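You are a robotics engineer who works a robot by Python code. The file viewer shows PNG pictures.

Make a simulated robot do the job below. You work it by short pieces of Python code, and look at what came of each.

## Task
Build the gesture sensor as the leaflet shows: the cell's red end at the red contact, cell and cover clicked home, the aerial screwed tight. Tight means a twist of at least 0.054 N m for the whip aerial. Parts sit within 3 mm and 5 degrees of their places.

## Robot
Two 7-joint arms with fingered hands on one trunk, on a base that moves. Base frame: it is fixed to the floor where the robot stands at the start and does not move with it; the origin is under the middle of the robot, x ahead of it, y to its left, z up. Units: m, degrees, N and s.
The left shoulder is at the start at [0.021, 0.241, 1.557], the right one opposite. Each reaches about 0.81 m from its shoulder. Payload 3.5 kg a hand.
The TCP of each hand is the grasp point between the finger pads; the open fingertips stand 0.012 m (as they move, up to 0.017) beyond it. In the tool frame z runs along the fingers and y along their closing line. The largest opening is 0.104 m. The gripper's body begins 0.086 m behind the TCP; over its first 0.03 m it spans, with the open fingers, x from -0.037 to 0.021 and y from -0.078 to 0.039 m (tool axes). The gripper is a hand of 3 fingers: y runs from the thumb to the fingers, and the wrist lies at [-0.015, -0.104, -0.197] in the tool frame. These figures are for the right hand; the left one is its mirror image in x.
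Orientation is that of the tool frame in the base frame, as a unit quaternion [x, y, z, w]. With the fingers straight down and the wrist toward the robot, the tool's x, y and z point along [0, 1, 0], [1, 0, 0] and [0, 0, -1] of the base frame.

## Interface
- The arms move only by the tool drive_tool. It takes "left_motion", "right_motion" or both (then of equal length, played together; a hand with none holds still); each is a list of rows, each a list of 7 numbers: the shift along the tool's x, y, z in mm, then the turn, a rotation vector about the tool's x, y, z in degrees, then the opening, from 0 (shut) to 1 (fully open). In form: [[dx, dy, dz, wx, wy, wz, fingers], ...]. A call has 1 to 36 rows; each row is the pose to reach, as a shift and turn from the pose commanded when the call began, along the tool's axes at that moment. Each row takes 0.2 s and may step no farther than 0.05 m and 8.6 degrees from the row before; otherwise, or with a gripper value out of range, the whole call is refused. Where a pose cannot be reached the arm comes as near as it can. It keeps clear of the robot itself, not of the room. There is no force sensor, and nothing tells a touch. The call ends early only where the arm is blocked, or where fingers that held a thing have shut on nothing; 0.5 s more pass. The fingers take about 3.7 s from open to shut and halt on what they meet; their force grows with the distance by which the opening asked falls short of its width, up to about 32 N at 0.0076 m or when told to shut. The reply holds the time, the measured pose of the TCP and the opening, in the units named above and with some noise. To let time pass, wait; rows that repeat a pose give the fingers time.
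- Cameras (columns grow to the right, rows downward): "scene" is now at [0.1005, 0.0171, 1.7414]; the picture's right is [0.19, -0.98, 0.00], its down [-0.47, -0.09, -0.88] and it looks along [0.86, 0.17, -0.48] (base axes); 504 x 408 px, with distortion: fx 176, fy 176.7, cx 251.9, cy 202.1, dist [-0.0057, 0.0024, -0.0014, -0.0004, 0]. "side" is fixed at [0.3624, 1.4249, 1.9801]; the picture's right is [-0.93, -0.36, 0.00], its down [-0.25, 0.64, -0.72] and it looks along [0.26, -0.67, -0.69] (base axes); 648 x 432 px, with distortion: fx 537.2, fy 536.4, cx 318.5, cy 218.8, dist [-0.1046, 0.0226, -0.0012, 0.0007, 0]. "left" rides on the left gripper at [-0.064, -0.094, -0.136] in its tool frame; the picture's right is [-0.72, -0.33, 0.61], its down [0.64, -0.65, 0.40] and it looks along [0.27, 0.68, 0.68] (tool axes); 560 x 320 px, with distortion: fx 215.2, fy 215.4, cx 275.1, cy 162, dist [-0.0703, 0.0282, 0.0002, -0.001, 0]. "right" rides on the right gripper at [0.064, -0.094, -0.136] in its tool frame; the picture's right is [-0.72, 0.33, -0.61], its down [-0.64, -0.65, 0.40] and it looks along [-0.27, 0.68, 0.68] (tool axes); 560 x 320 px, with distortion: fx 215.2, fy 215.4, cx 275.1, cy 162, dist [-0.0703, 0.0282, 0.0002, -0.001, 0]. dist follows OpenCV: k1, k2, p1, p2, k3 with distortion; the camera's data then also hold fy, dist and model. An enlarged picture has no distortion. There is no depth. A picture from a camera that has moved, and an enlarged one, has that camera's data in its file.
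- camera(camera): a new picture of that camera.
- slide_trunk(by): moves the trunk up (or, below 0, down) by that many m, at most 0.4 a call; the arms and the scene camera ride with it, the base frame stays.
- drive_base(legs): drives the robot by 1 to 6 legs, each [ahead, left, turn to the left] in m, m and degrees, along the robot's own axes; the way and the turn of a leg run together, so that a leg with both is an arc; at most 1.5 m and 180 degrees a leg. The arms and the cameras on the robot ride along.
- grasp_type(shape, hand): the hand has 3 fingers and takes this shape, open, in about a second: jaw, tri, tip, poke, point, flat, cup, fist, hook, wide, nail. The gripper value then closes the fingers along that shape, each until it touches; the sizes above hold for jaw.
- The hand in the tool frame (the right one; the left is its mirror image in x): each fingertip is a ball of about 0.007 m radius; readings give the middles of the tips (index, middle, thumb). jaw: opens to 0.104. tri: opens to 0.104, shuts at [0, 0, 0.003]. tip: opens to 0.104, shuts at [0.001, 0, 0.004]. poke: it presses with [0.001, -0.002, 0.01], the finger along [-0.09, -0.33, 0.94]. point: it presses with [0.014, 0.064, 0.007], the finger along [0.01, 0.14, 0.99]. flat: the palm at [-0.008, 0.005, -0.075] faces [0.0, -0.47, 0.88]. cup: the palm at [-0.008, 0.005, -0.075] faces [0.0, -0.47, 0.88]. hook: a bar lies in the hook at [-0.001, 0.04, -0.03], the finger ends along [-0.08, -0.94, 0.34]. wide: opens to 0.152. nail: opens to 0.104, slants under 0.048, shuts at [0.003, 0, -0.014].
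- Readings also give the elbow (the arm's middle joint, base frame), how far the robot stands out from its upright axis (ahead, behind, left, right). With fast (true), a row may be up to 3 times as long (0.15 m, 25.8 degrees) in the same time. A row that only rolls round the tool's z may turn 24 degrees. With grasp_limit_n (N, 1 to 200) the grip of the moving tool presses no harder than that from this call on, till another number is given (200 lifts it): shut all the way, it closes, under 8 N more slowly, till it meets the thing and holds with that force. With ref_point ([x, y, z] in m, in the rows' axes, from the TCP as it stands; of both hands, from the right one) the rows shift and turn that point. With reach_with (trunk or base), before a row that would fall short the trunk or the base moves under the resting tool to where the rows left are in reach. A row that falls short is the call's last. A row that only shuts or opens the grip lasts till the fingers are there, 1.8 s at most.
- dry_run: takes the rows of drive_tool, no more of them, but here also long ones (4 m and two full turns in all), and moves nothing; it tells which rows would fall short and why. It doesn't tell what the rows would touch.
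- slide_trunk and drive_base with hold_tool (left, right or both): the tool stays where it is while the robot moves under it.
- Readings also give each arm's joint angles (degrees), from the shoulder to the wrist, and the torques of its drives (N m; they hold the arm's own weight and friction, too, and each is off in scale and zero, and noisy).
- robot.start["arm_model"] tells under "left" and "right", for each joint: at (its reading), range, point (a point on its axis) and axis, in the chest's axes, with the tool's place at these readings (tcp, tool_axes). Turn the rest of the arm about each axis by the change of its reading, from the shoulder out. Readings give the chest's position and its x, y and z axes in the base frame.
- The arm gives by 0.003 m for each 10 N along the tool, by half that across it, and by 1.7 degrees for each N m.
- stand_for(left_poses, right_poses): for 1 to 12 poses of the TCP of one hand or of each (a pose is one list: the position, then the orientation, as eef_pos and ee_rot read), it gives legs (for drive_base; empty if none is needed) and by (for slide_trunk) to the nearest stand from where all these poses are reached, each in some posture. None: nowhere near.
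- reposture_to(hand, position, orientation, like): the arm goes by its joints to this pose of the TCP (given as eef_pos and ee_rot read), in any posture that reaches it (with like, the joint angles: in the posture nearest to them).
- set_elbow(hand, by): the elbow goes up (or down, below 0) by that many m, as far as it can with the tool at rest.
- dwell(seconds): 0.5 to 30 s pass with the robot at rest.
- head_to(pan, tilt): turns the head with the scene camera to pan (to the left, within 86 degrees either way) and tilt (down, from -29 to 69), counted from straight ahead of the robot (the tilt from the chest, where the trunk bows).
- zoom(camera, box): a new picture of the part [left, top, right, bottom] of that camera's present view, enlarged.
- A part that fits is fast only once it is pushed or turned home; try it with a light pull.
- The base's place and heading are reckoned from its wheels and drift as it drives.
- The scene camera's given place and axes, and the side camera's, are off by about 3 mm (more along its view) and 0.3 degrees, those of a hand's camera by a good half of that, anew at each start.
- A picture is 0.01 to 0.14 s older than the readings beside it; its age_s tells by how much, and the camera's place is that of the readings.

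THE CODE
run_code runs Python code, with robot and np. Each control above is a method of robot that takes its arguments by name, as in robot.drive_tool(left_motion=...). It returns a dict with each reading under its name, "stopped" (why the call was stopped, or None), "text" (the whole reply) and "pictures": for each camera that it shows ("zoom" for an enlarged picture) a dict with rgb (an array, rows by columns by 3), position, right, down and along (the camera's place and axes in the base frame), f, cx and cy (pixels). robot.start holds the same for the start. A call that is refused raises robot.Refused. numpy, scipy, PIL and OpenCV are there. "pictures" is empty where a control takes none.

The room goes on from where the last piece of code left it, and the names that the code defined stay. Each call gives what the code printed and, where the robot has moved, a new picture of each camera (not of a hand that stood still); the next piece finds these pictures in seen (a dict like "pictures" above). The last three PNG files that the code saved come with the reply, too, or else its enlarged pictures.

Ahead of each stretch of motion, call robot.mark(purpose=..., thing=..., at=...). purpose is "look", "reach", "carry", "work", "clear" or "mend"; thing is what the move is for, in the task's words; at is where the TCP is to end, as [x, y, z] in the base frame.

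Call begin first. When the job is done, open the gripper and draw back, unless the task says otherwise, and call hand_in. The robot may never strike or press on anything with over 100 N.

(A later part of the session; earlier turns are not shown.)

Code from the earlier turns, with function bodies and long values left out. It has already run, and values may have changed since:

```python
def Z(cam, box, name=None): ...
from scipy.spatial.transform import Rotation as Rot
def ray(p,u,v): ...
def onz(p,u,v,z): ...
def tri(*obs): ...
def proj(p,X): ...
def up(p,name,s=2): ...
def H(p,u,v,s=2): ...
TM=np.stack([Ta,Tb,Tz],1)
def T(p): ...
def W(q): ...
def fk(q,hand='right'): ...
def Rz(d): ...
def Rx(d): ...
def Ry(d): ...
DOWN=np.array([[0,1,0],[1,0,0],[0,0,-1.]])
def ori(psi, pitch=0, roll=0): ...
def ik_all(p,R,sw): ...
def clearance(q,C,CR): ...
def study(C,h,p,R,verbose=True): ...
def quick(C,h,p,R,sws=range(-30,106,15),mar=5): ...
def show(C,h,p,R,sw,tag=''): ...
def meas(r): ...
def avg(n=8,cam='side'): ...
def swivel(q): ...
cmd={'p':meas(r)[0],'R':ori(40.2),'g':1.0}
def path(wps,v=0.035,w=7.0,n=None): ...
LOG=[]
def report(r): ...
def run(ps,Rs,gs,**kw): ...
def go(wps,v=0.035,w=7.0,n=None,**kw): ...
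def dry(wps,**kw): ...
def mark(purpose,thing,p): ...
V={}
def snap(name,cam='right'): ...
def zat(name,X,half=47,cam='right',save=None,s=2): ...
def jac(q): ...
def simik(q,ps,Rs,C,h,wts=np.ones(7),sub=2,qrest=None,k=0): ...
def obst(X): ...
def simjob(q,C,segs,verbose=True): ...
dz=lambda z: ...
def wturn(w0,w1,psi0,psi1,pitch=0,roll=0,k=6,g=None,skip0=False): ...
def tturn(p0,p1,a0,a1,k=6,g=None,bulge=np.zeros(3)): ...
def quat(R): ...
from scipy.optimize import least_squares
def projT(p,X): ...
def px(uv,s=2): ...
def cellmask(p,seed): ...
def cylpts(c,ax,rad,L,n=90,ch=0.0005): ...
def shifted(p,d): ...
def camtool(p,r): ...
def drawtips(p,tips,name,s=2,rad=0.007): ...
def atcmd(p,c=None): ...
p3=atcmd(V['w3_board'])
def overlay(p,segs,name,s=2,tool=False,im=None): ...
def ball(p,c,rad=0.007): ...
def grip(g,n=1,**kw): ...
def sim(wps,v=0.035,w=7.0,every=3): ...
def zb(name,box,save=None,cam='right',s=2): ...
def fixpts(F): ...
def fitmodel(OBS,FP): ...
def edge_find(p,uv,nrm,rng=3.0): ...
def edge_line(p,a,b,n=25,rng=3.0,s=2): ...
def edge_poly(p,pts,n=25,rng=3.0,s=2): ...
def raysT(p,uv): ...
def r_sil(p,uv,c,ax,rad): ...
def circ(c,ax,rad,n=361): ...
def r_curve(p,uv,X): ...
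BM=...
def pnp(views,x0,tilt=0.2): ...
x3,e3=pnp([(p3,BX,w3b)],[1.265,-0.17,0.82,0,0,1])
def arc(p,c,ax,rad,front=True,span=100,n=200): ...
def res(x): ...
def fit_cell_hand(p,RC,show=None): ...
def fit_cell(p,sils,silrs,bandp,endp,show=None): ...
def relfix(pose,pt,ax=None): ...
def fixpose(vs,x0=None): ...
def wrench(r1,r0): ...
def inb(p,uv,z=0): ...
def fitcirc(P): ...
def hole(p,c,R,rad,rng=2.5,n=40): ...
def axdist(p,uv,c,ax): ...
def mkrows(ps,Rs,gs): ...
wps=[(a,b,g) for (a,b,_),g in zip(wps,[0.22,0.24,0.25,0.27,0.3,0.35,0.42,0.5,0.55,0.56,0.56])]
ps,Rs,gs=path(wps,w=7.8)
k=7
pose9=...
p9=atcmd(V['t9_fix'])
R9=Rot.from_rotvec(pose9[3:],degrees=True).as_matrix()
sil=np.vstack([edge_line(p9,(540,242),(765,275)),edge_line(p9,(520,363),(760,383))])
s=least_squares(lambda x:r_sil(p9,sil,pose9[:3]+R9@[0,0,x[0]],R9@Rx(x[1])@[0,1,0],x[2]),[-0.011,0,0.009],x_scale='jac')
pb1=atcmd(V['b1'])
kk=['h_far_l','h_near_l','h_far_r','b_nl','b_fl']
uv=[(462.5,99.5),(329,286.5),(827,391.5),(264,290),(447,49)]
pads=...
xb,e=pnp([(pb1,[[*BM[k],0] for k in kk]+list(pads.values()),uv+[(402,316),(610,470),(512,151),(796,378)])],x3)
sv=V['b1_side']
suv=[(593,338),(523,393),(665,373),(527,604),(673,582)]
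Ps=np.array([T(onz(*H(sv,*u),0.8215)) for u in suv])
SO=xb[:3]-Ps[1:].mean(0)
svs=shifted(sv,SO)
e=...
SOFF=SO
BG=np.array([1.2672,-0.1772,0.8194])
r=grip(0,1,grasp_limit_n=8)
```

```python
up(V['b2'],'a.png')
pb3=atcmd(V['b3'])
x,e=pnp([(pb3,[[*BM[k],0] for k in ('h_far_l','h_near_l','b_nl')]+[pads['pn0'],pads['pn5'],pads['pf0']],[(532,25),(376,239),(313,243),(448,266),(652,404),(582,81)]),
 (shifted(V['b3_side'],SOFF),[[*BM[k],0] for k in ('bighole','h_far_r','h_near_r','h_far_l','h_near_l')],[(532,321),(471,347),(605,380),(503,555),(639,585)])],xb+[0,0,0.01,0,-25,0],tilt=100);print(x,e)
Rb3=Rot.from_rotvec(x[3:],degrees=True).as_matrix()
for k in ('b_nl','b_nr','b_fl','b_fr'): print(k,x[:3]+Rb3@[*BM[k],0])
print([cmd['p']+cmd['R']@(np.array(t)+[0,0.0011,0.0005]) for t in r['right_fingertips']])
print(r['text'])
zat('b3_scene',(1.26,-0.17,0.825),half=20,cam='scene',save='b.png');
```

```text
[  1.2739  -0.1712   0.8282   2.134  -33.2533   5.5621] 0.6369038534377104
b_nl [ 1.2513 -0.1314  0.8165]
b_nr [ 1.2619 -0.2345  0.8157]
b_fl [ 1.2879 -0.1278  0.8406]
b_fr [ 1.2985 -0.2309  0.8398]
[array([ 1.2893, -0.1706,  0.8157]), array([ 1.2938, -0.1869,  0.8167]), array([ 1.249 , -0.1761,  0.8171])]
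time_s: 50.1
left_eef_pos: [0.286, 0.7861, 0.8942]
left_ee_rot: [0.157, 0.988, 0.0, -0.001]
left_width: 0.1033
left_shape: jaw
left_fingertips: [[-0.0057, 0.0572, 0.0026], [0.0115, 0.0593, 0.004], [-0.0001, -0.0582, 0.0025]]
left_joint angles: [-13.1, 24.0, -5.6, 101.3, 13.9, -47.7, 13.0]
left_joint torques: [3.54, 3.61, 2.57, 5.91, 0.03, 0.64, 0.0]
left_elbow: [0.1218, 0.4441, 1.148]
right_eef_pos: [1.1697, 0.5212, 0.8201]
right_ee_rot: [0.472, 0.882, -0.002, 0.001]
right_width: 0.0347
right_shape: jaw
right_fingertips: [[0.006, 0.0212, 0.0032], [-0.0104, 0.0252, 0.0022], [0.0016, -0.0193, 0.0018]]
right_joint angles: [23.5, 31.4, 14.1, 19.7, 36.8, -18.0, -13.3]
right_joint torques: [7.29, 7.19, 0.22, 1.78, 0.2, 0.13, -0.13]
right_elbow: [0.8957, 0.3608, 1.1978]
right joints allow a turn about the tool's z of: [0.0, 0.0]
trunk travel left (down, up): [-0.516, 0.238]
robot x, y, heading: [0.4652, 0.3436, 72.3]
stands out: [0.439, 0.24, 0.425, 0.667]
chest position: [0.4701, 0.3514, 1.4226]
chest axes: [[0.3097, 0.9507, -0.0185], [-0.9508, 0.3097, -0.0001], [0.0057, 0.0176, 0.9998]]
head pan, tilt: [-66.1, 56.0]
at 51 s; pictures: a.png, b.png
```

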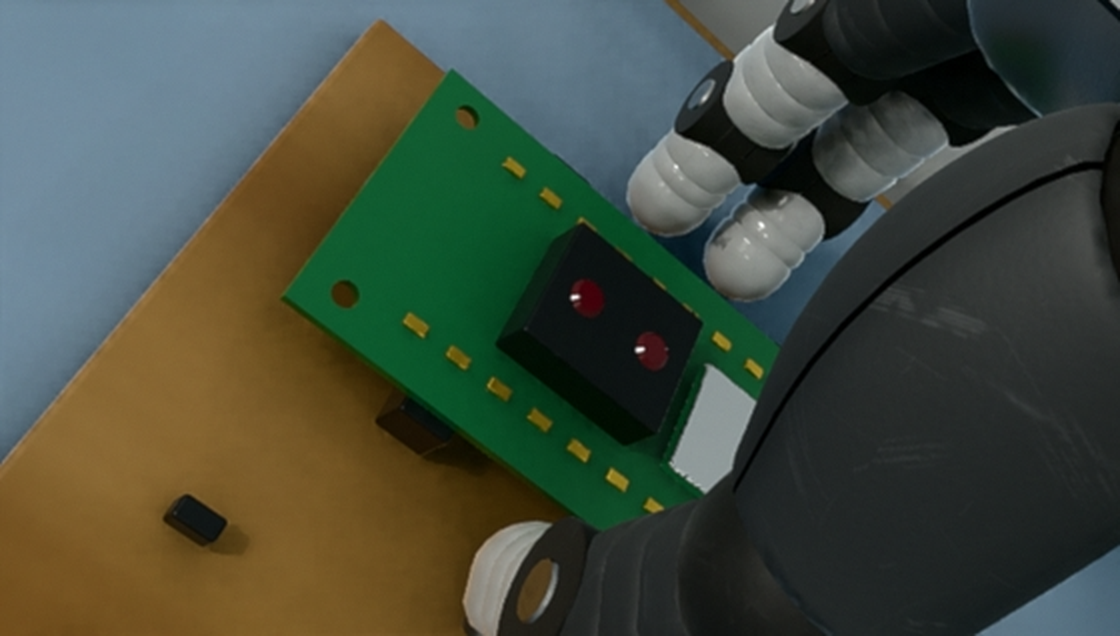

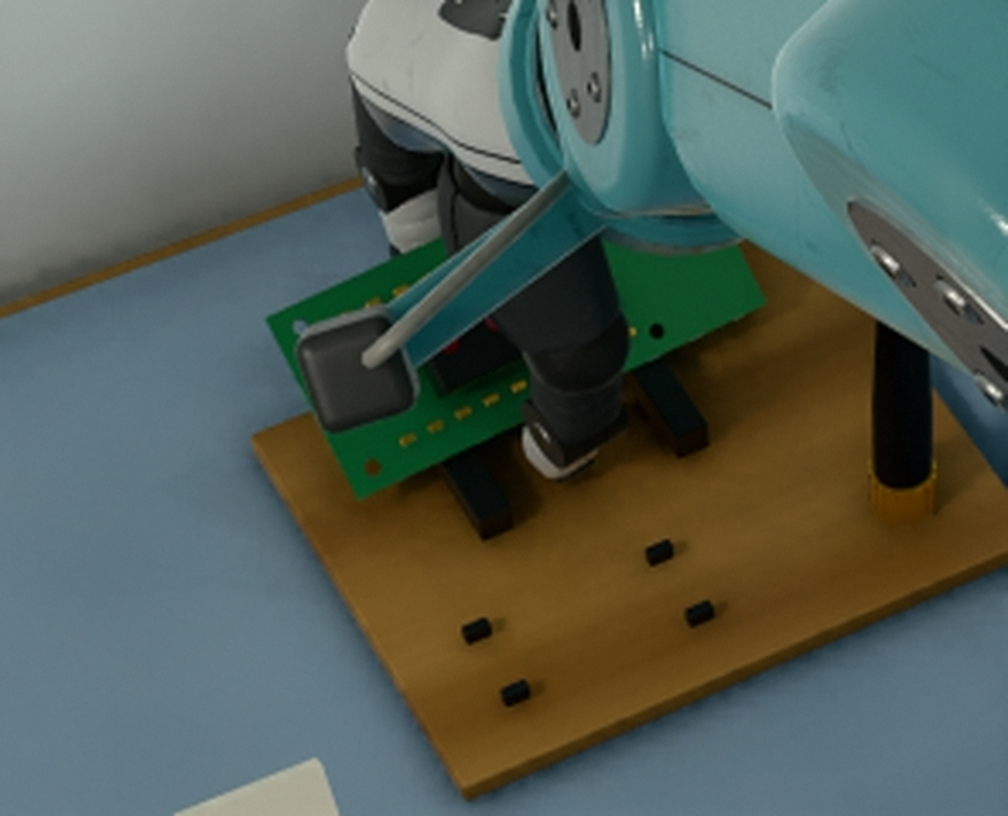

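```python
Rb=Rz(xb[5])
def inb1(uv,z): return Rb.T@(T(onz(*H(pb1,*uv),xb[2]+z))-xb[:3])*1000
print('bottom',inb1((486,334),0),inb1((620,436),0))
for z in (0.007,0.008,0.009,0.010): print([inb1(uv,z) for uv in ((579,208),(704,308),(505,319),(647,423))])
mark('mend','board',cmd['p'])
gs=np.r_[np.linspace(0.38,0.70,10)]
r=run([cmd['p']]*len(gs),[cmd['R']]*len(gs),gs)
zat('b4',(1.2725,-0.165,0.816),half=95,save='a.png');zat('b4_side',np.array([1.25,-0.175,0.83])-SOFF,half=50,cam='side',save='b.png');
```

```text
bottom [-9.3911 15.4647  0.    ] [-9.5971 -8.1181  0.    ]
[array([10.3464, 15.2269,  7.    ]), array([10.3185, -8.2541,  7.    ]), array([-9.8163, 16.2196,  7.    ]), array([-9.4349, -7.8996,  7.    ])]
[array([ 9.6738, 15.5103,  8.    ]), array([ 9.6461, -7.8208,  8.    ]), array([-10.3602,  16.4967,   8.    ]), array([-9.9812, -7.4686,  8.    ])]
[array([ 9.0012, 15.7937,  9.    ]), array([ 8.9737, -7.3876,  9.    ]), array([-10.9041,  16.7737,   9.    ]), array([-10.5276,  -7.0375,   9.    ])]
[array([ 8.3286, 16.0771, 10.    ]), array([ 8.3013, -6.9543, 10.    ]), array([-11.448 ,  17.0508,  10.    ]), array([-11.0739,  -6.6065,  10.    ])]
t 54.0 stopped None | cmd [ 1.2672 -0.1772  0.8194] err mm [ 0.6 -0.7  0.3] rot err [-0.11  0.2   0.19] w 0.0752
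  q [23.5, 31.3, 14.1, 19.7, 36.8, -18.0, -13.3] sw 30 elbow [ 0.9508 -0.1687  1.1978] chest [0.5849 0.0489 1.4226]
  tau [8.84, 7.74, -0.08, 2.52, 0.25, 0.43, -0.11] tips [[0.006, 0.0442, 0.0036], [-0.0118, 0.0425, 0.0044], [0.0, -0.0476, 0.0041]]
at 54 s; pictures: scene, right, side, a.png, b.png
```

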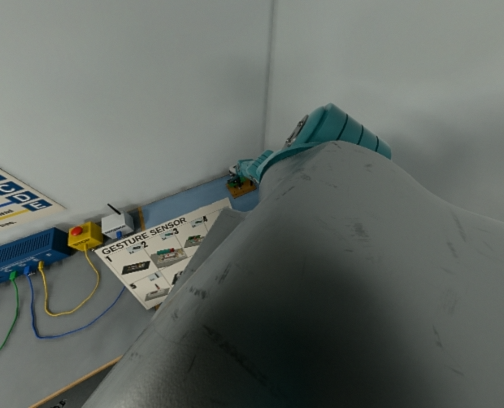

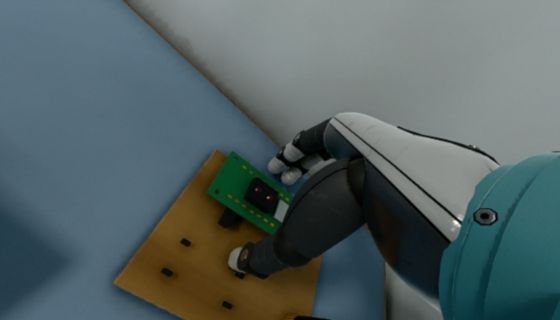

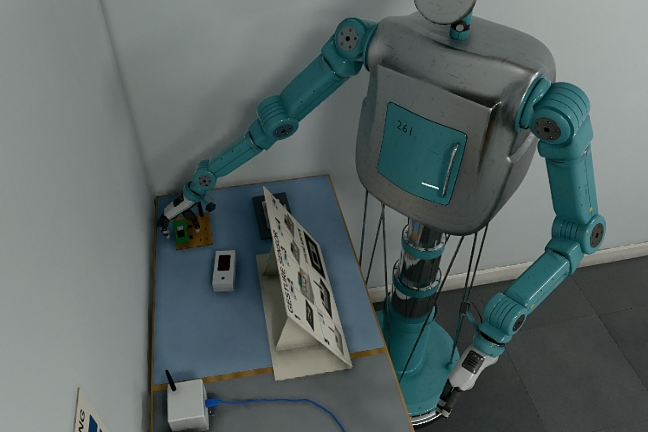

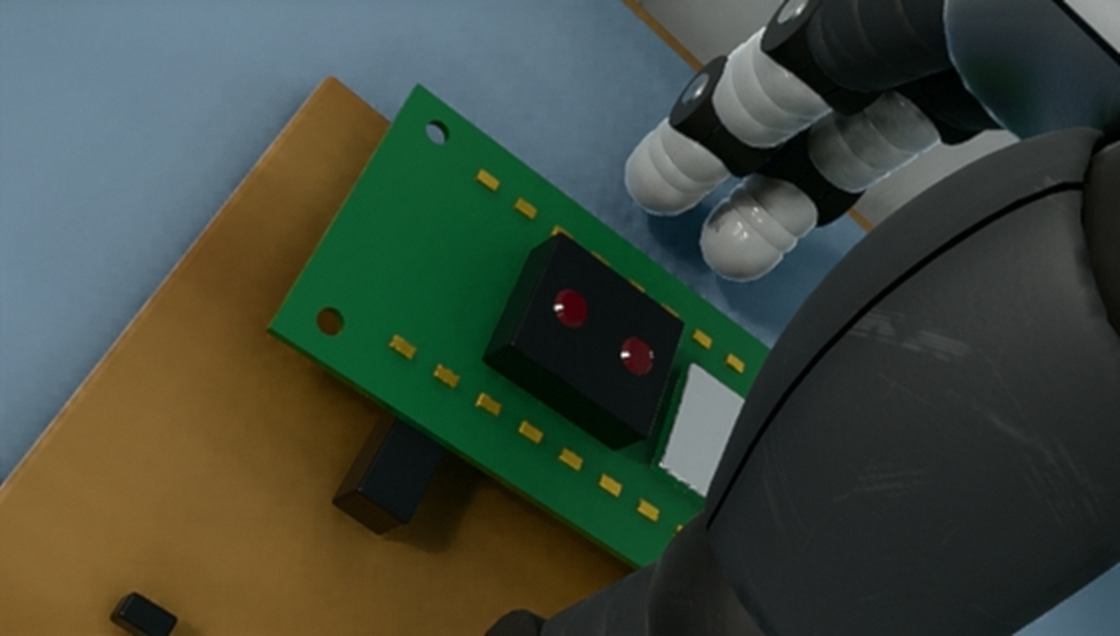

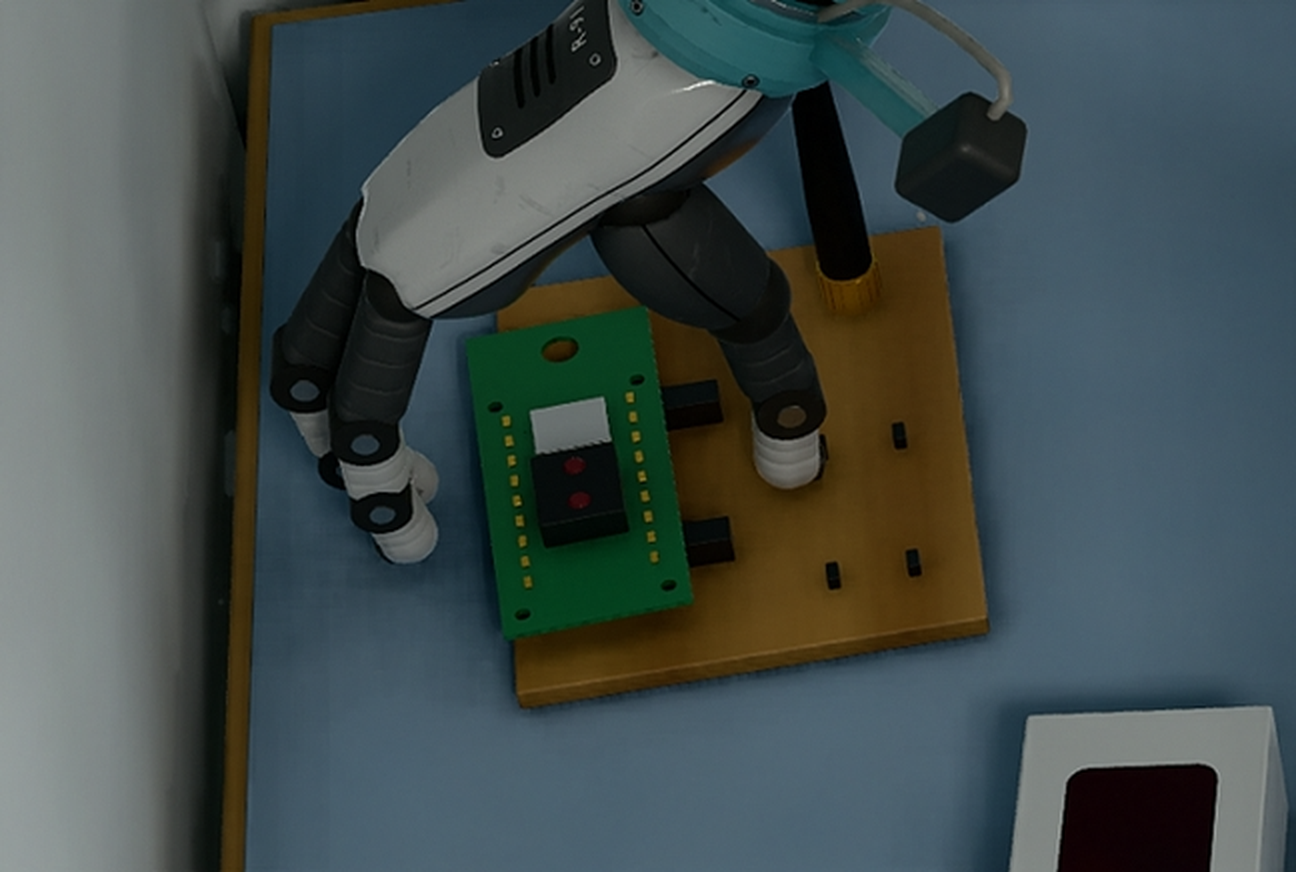

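```python
PB=[[*BM[k],0] for k in ('h_far_l','h_near_l','b_nl','b_fl')]+[pads['pn0'],pads['pn5'],pads['pf0']]
xb2,e=pnp([(atcmd(V['b2']),PB,[(466.5,117),(345,294),(282,297),(452,68),(416,324),(578,450),(514,168)])],xb);print('before pinch',xb2,e)
xb4,e=pnp([(atcmd(V['b4']),PB,[(437,132),(330,321),(267,329),(418,84),(402,346),(610,484),(487,180)])],xb);print(xb4,e)
xs,e=pnp([(shifted(V['b4_side'],SOFF),[[*BM[k],0] for k in ('bighole','h_far_r','h_near_r','h_far_l','h_near_l')],[(560,349),(495,407),(637,380),(522,614),(668,585)]),(atcmd(V['b4']),PB,[(437,132),(330,321),(267,329),(418,84),(402,346),(610,484),(487,180)])],xb4);print(xs,e)
Rg=ori(xs[5]);blk=xs[:3]+Rz(xs[5])@[0,0.0038,0]
BG=blk+Rz(xs[5])@[-0.0003,0.0025,0.0105];print(BG)
mark('mend','board',BG)
r=go([(cmd['p']+[0.002,0.002,0.02],None,0.66),(BG+dz(0.036),Rg,0.27)],v=0.012)
r=robot.slide_trunk(by=-0.025);cmd['p']=cmd['p']+dz(-0.025);report(r);LOG.append((dict(cmd),r))
zat('b5',(1.2745,-0.160,0.816),half=95,save='a.png');zat('b5_side',np.array([1.25,-0.175,0.83])-SOFF,half=50,cam='side',save='b.png');
```

```text
before pinch [ 1.2708 -0.1735  0.8118  0.2721 -2.0918  1.9948] 4.775466718054254
[ 1.27   -0.1724  0.8171 -0.0303 -0.1309  5.8729] 0.49186422648828304
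[ 1.2699 -0.1724  0.8167  0.3029 -0.0534  5.524 ] 0.6489257383747502
[ 1.269  -0.1661  0.8272]
t 56.7 stopped None | cmd [ 1.269  -0.1661  0.8632] err mm [ 0.7  0.2 -0.1] rot err [-0.04 -0.16  0.27] w 0.0291
  q [10.6, 31.4, 16.2, 48.1, 27.8, -33.2, 0.7] sw 35 elbow [ 0.9133 -0.2035  1.1758] chest [0.5848 0.0488 1.4226]
  tau [8.31, 9.56, 1.25, 4.02, 0.22, 0.62, -0.12] tips [[0.0057, 0.0211, 0.0046], [-0.0103, 0.0209, 0.0039], [-0.0004, -0.0233, 0.0041]]
t 57.8 stopped None | cmd [ 1.269  -0.1661  0.8382] err mm [ 0.4 -1.   0.6] rot err [-0.19 -0.12  0.27] w 0.028
  q [9.7, 32.7, 13.9, 49.2, 28.7, -33.0, 3.1] sw 38 elbow [ 0.9124 -0.2079  1.1547] chest [0.5863 0.0512 1.3973]
  tau [8.91, 9.22, 0.92, 2.96, 0.3, 0.69, -0.16] tips [[0.0057, 0.0211, 0.0046], [-0.0103, 0.0209, 0.0039], [-0.0004, -0.0233, 0.0041]]
at 58 s; pictures: scene, right, left, side, a.png, b.png
```

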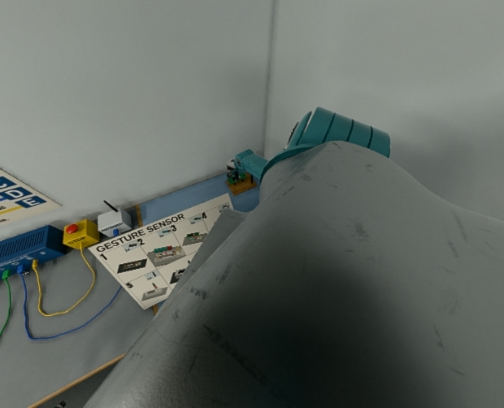

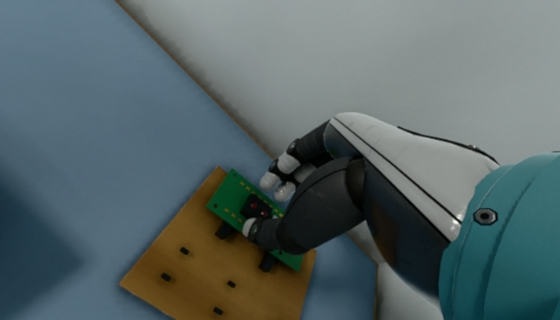

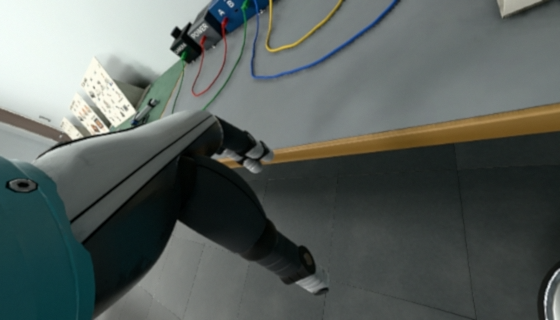

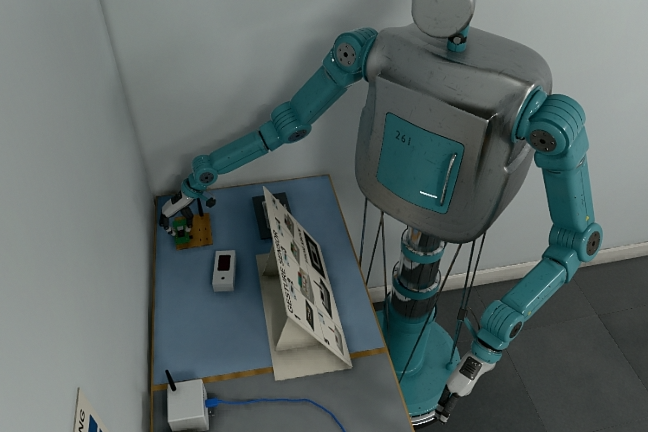

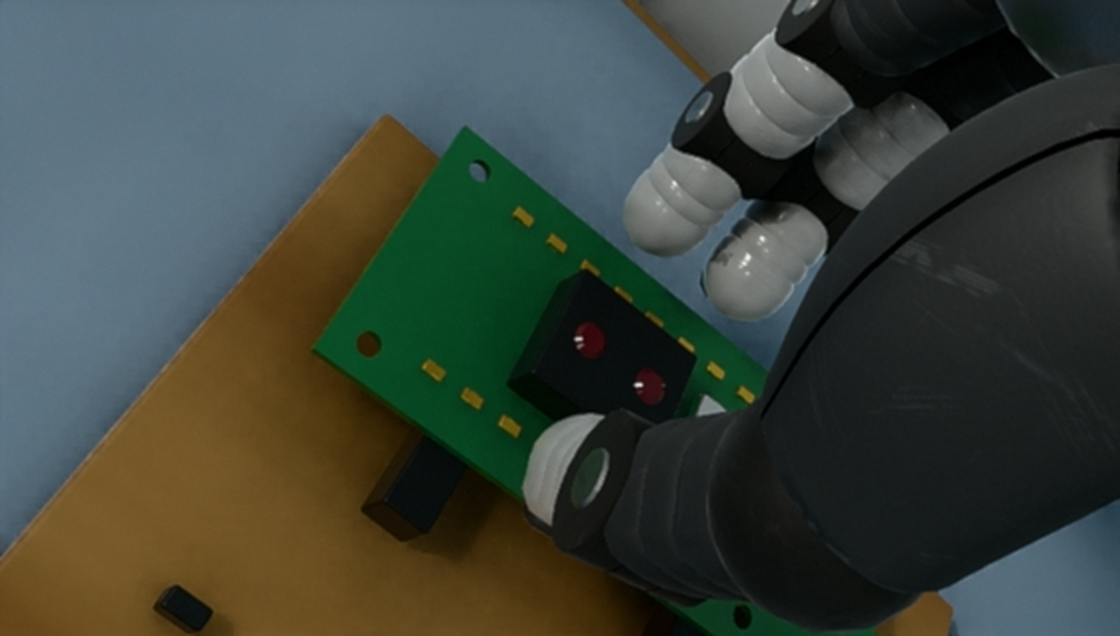

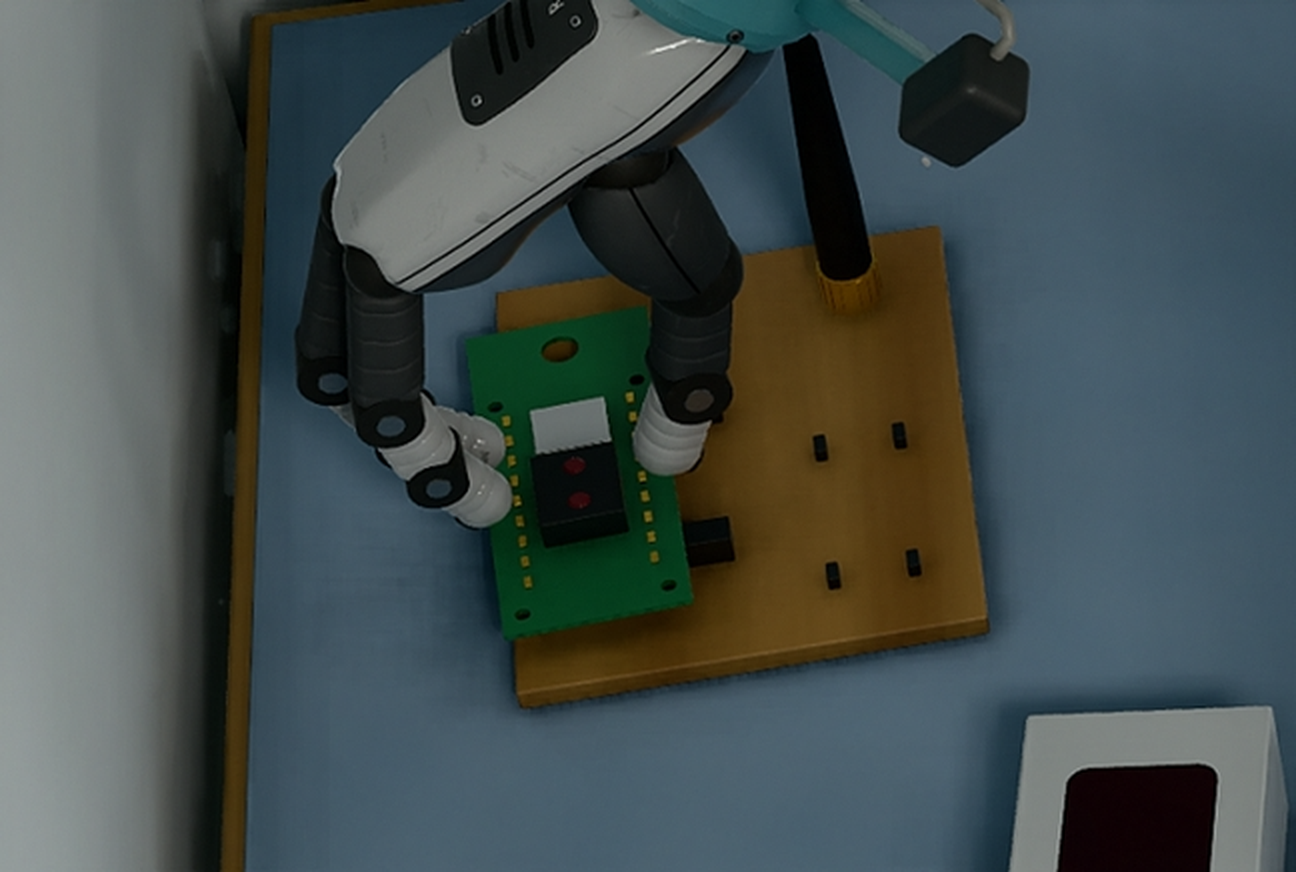

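```python
pads['pn2']=inb(p3,(441,346))/1000
PB5=[[*BM[k],0] for k in ('h_far_l','h_near_l','b_nl','b_fl','h_near_r')]+[pads['pn0'],pads['pf0'],pads['pf8']]
x5,e=pnp([(atcmd(V['b5']),PB5[:7],[(479.5,170.5),(368.5,344.5),(312,349),(466,125),(742,617),(433,370),(523,216)])],xs);print(x5,e)
BG=x5[:3]+Rz(x5[5])@[-0.0003,0.0063,0.0104];print(BG)
if e<0.8 and np.linalg.norm(BG-[1.269,-0.1661,0.8272])<0.003:
    r0=r
    r=run([BG+dz(z) for z in (0.007,0.004,0.002,0.0007,0)],[Rg]*5,[0.225]*5)
    print(wrench(r,r0));zat('b6',(1.2715,-0.160,0.816),half=95,save='c.png')
    r=grip(0,1,grasp_limit_n=6)
    print(wrench(r,r0))
    zat('b7',(1.2715,-0.160,0.816),half=95,save='a.png');zat('b7_side',np.array([1.25,-0.175,0.83])-SOFF,half=50,cam='side',save='b.png');
```

```text
[ 1.2701 -0.1714  0.8167  0.0972 -0.1471  5.8692] 0.3448809337644495
[ 1.2691 -0.1651  0.8271]
t 59.1 stopped None | cmd [ 1.2691 -0.1651  0.8271] err mm [1.1 1.  1.7] rot err [-0.04 -0.16  0.27] w 0.024
  q [11.9, 32.4, 13.0, 44.8, 29.9, -30.4, 1.1] sw 38 elbow [ 0.9182 -0.2037  1.1559] chest [0.5858 0.0513 1.3973]
  tau [6.83, 7.97, 0.7, 1.92, 0.17, 0.14, -0.14] tips [[0.0062, 0.018, 0.0038], [-0.0112, 0.0187, 0.0038], [0.0003, -0.0191, 0.0028]]
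(array([1.8463, 0.5077, 1.6854]), array([-0.4742, -0.2637,  0.1926,  0.072 , -0.0553,  0.0002,  0.0694]))
t 60.3 stopped None | cmd [ 1.2691 -0.1651  0.8271] err mm [1.4 1.1 1.7] rot err [-0.04 -0.16  0.27] w 0.0177
  q [12.0, 32.4, 12.9, 44.7, 30.0, -30.5, 1.0] sw 38 elbow [ 0.9182 -0.2037  1.1559] chest [0.5858 0.0514 1.3972]
  tau [7.22, 7.38, 0.85, 1.78, 0.2, 0.12, -0.23] tips [[0.0061, 0.0133, 0.0036], [-0.0109, 0.0146, 0.0039], [-0.0002, -0.0159, 0.003]]
(array([1.6111, 0.5041, 2.2967]), array([ 0.0369, -0.717 ,  0.396 ,  0.056 , -0.0153, -0.0021, -0.0172]))
at 60 s; pictures: scene, right, side, c.png, a.png, b.png
```

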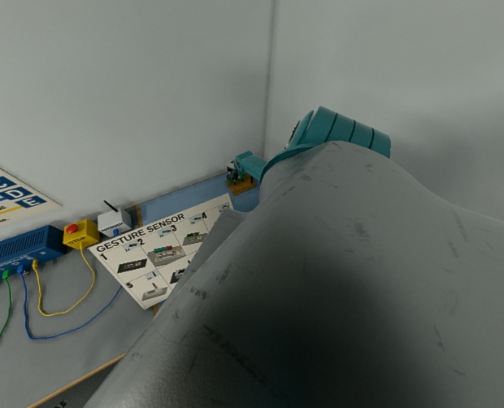

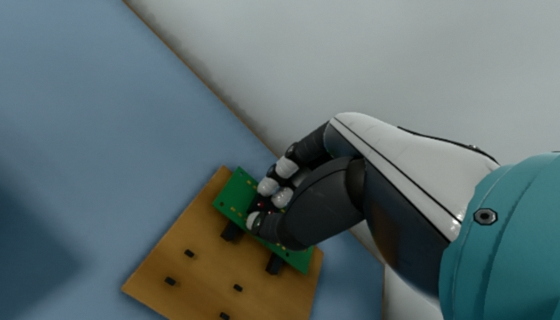

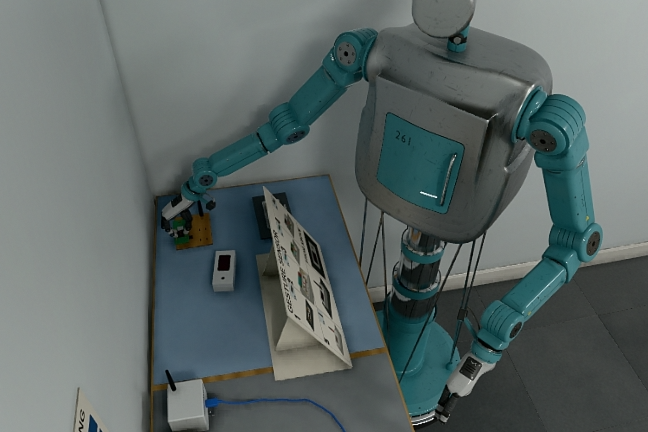

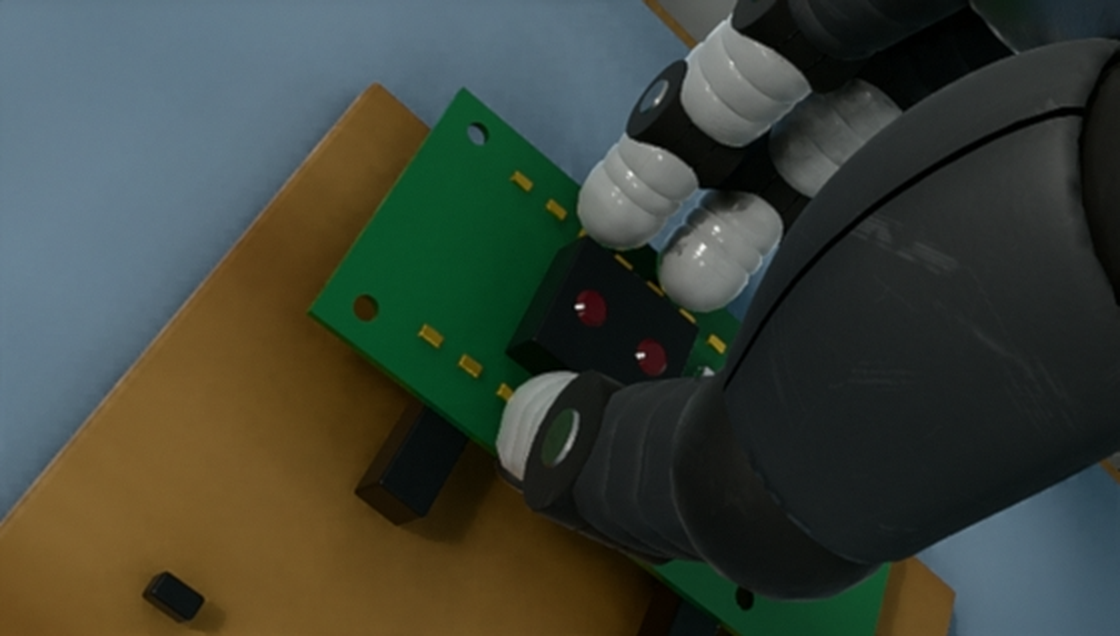

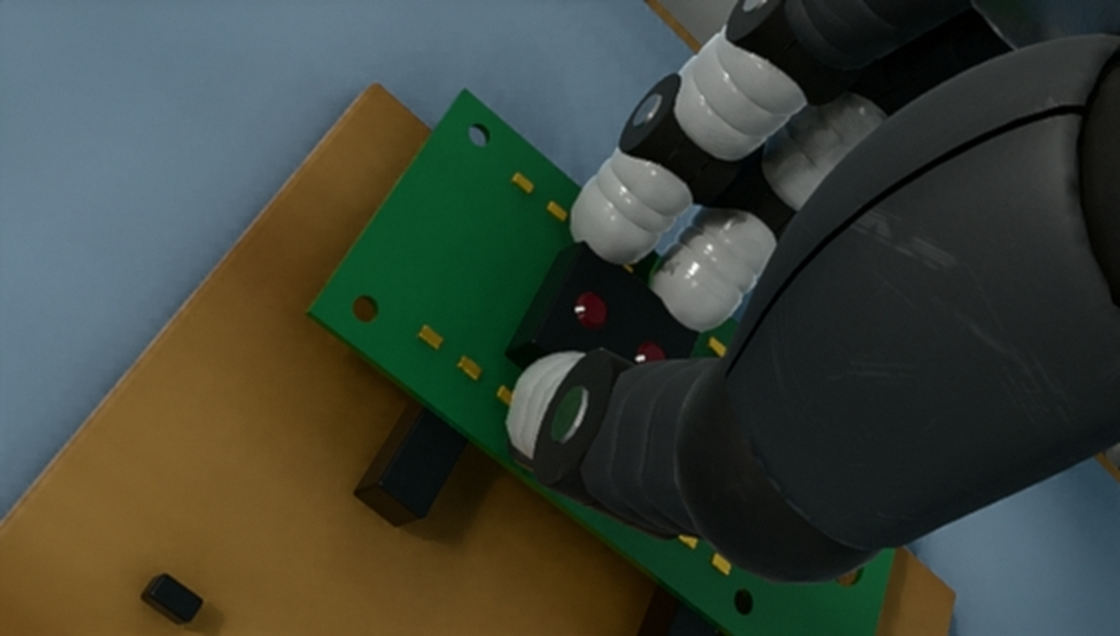

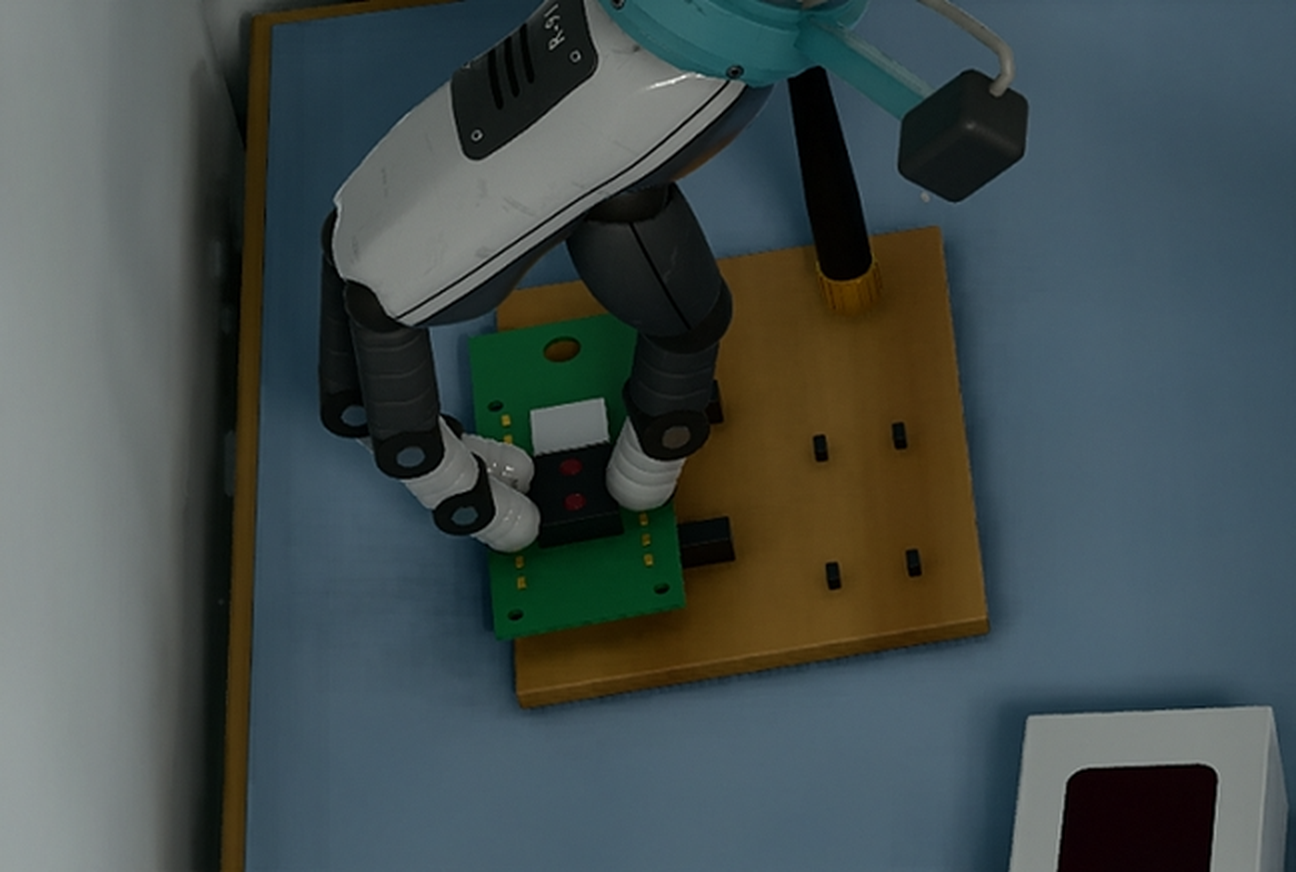

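```python
mark('carry','board',(0.977,-0.2,0.846))
BOX1=[196,156,296,213];BOX2=[240,222,340,279]
zb('b7_1',BOX1);zb('b7_2',BOX2)
r=run([BG+dz(z) for z in (0.002,0.006,0.012,0.018,0.022)],[Rg]*5,[0]*5)
zb('b8_1',BOX1,'a.png');zb('b8_2',BOX2,'b.png');up(V['b7_1'],'c.png')
```

```text
t 61.9 stopped None | cmd [ 1.2691 -0.1651  0.8491] err mm [ 0.5 -0.6 -0.9] rot err [-0.19 -0.12  0.27] w 0.0177
  q [8.4, 32.8, 14.6, 52.9, 27.6, -35.4, 4.9] sw 38 elbow [ 0.9106 -0.2139  1.1543] chest [0.5864 0.0512 1.3972]
  tau [8.49, 9.72, 1.65, 2.81, 0.34, 0.62, -0.22] tips [[0.0061, 0.0133, 0.0036], [-0.0109, 0.0146, 0.0039], [-0.0011, -0.0168, 0.0028]]
at 62 s; pictures: scene, right, side, a.png, b.png, c.png
```

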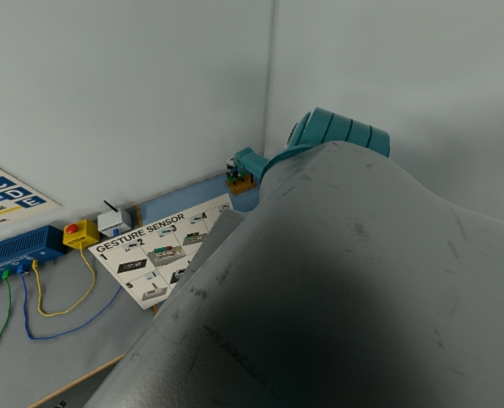

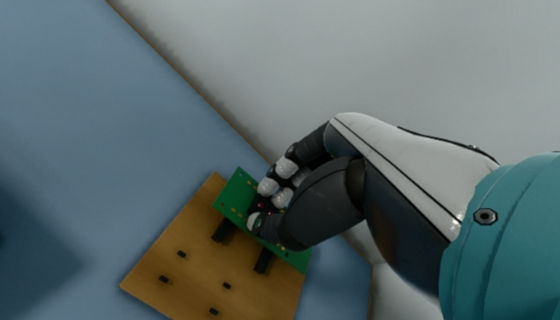

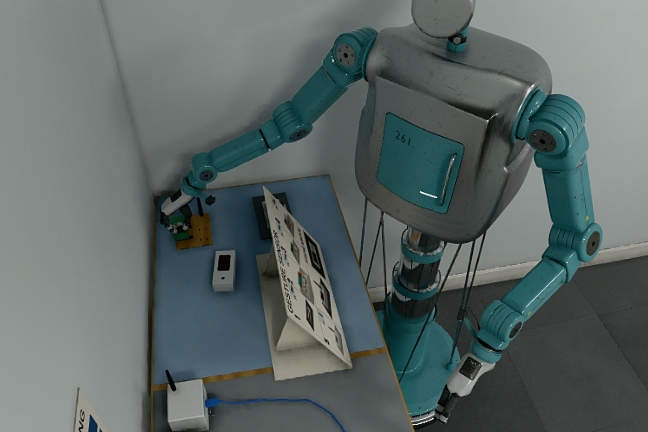

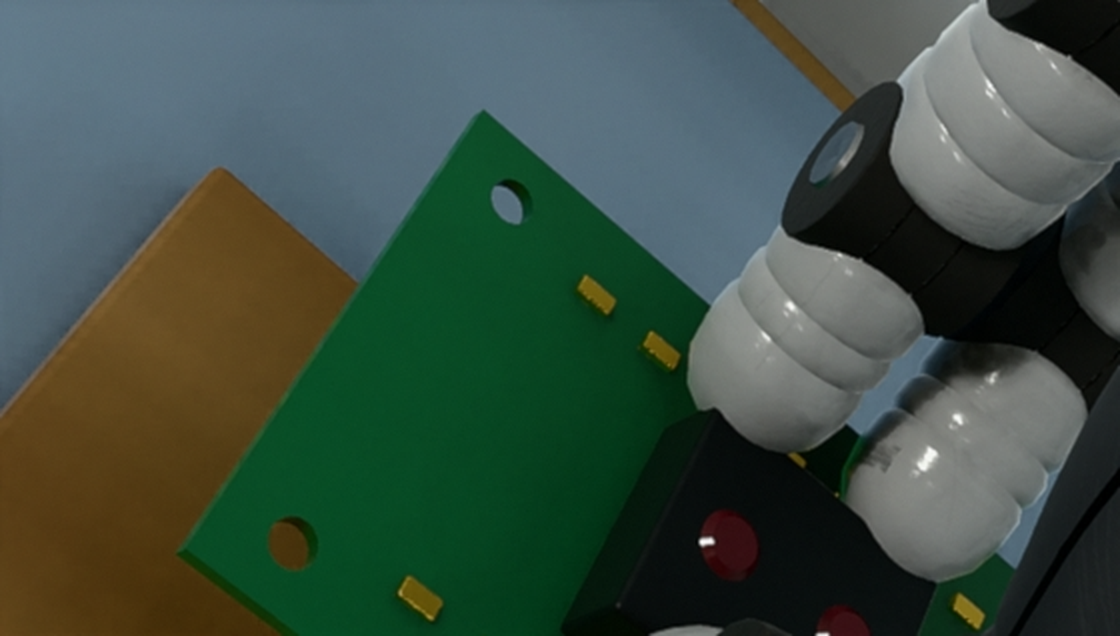

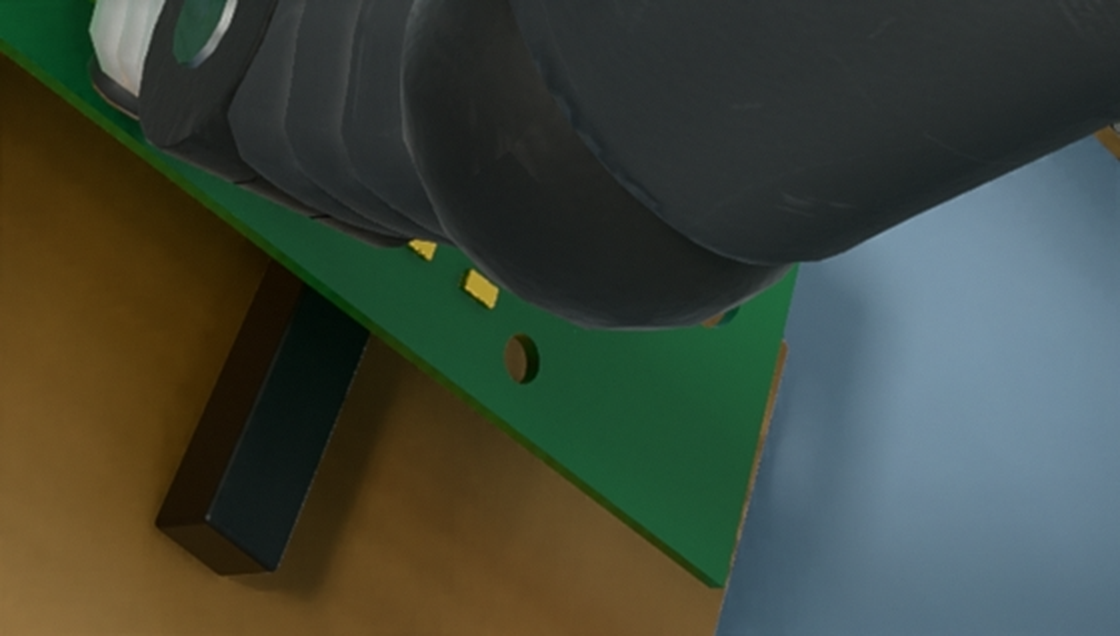

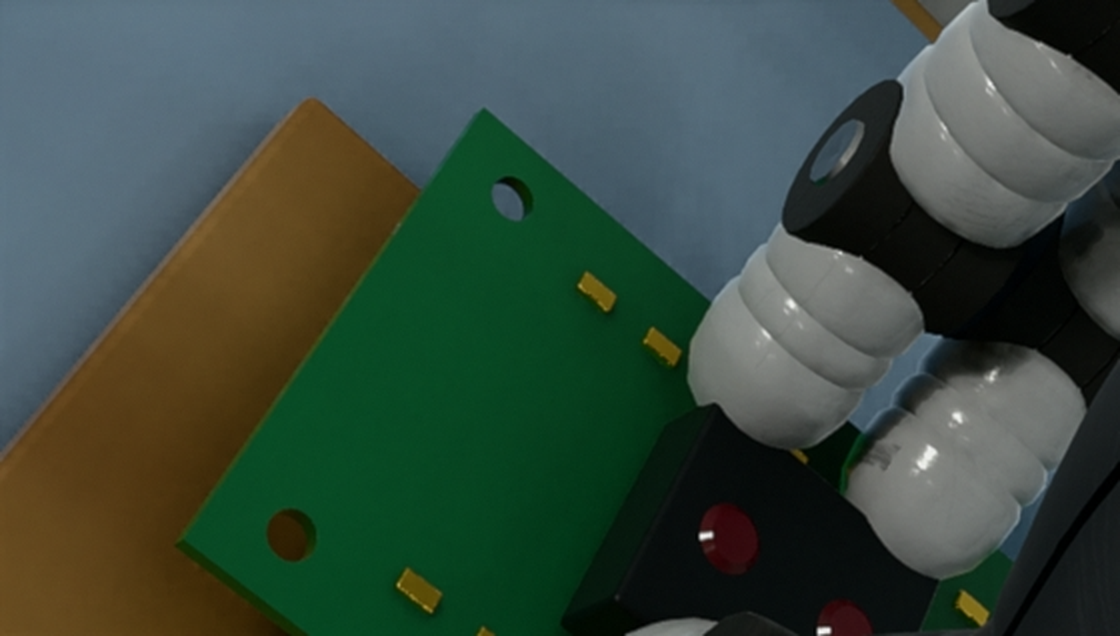

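```python
ID={'p':np.zeros(3),'R':np.eye(3)}
def board_in_hand(n1,n2,holes,corners,x0=None):
    """returns board origin and axes in the tool frame"""
    c={'p':np.zeros(3),'R':DOWN};q1=atcmd(V[n1],c);q2=atcmd(V[n2],c)
    vs=[(q1,[[*BM[k],0] for k in ('h_far_l','h_near_l','b_fl','b_nl')],[holes[0],holes[1],corners[0],corners[1]]),(q2,[[*BM[k],0] for k in ('h_near_r','b_nr')],[holes[2],corners[2]])]
    x,e=pnp(vs,[0,-0.006,-0.012,0,0,0],tilt=30);print('board in hand',x[:3]*1000,x[3:],e)
    return DOWN.T@x[:3],DOWN.T@Rot.from_rotvec(x[3:],degrees=True).as_matrix()
bp,bR=board_in_hand('b8_1','b8_2',[(511.5,201.5),(293,543),(521.5,359)],[(484,109),(180,548),(722,579)])
CH=T(r['chest position']);
def sim(wps,v=0.035,w=7.0,every=3):
    CRr=TM.T@np.array(r['chest axes']).T;q0=np.array(r['right_joint angles']);C=cmd['p']-CRr@fk(q0)[0]
    ps,Rs,gs=path(wps,v,w);qs=simik(q0,[CRr.T@(p-C) for p in ps],[CRr.T@R for R in Rs],np.zeros(3),0)
    for i in list(range(0,len(qs)-1,every))+[len(qs)-1]:
        print(i,ps[i],np.round(qs[i]).astype(int),'sw %.0f'%swivel(qs[i]),np.round(clearance(qs[i],C,CRr),3))
    print('min',np.min([clearance(q,C,CRr) for q in qs],0));return qs
OFF=np.array([0.005,0.015,-0.004])
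FXP=np.array([0.980,-0.2062,0.8338]);FXR=Rz(3.0)
Rt=FXR@bR.T;tcp=FXP+dz(0.0016)-Rt@bp;print(tcp,Rot.from_matrix(Rt@DOWN.T).as_rotvec(degrees=True))
wps=[((1.245,-0.136,0.857),None,None),((1.165,-0.136,0.868),None,None),((1.08,-0.185,0.878),Rt,None),(tcp+dz(0.029),Rt,None)]
sim(wps,v=0.025);
```

```text
board in hand [ -0.1394  -7.4804 -13.5928] [ 0.9749 -0.8554 -0.3419] 1.1339318267952028
[ 0.9799 -0.1985  0.8489] [-0.9971  0.8297  3.3418]
0 [ 1.2648 -0.1567  0.8509] [  8  32  15  56  25 -37   7] sw 38 [0.132 0.033 0.113]
3 [ 1.2125 -0.136   0.8623] [ -4  26  18  76  17 -45  17] sw 37 [0.116 0.086 0.09 ]
6 [ 1.1404 -0.1443  0.8716] [-18  20  22  95  13 -49  21] sw 39 [0.092 0.158 0.032]
9 [ 1.0774 -0.1856  0.878 ] [-31  16  27 105  14 -47  22] sw 48 [0.064 0.22  0.048]
12 [ 1.0054 -0.1974  0.8779] [-43   9  28 114  11 -42  22] sw 57 [0.059 0.292 0.085]
14 [ 0.9799 -0.1985  0.8779] [-46   5  27 116  10 -40  22] sw 61 [0.061 0.318 0.1  ]
min [0.0584 0.0334 0.0305]
at 62 s; pictures: none, as the robot has not moved
```

```python
mark('carry','board',tcp)
r=go(wps,v=0.025)
snap('b9');zb('b9_1',BOX1,'a.png');zb('b9_2',BOX2)
zat('b9_a',FXP+FXR@[-0.01,0.03,-0.012],half=55,save='b.png');zat('b9_b',FXP+FXR@[-0.015,-0.04,-0.012],half=55,save='c.png');
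```

```text
t 65.2 stopped None | cmd [ 0.9799 -0.1985  0.8779] err mm [-0.2  0.2  0.7] rot err [-0.02  0.05 -0.01] w 0.0178
  q [-48.5, 10.1, 24.0, 116.4, 6.7, -39.6, 30.3] sw 68 elbow [ 0.6393 -0.3023  1.188 ] chest [0.5863 0.0512 1.3973]
  tau [-1.85, 2.2, 1.1, 3.62, -0.02, 0.57, -0.14] tips [[0.0061, 0.0133, 0.0036], [-0.0109, 0.0146, 0.0039], [-0.0005, -0.017, 0.0028]]
at 65 s; pictures: scene, right, side, a.png, b.png, c.png
```

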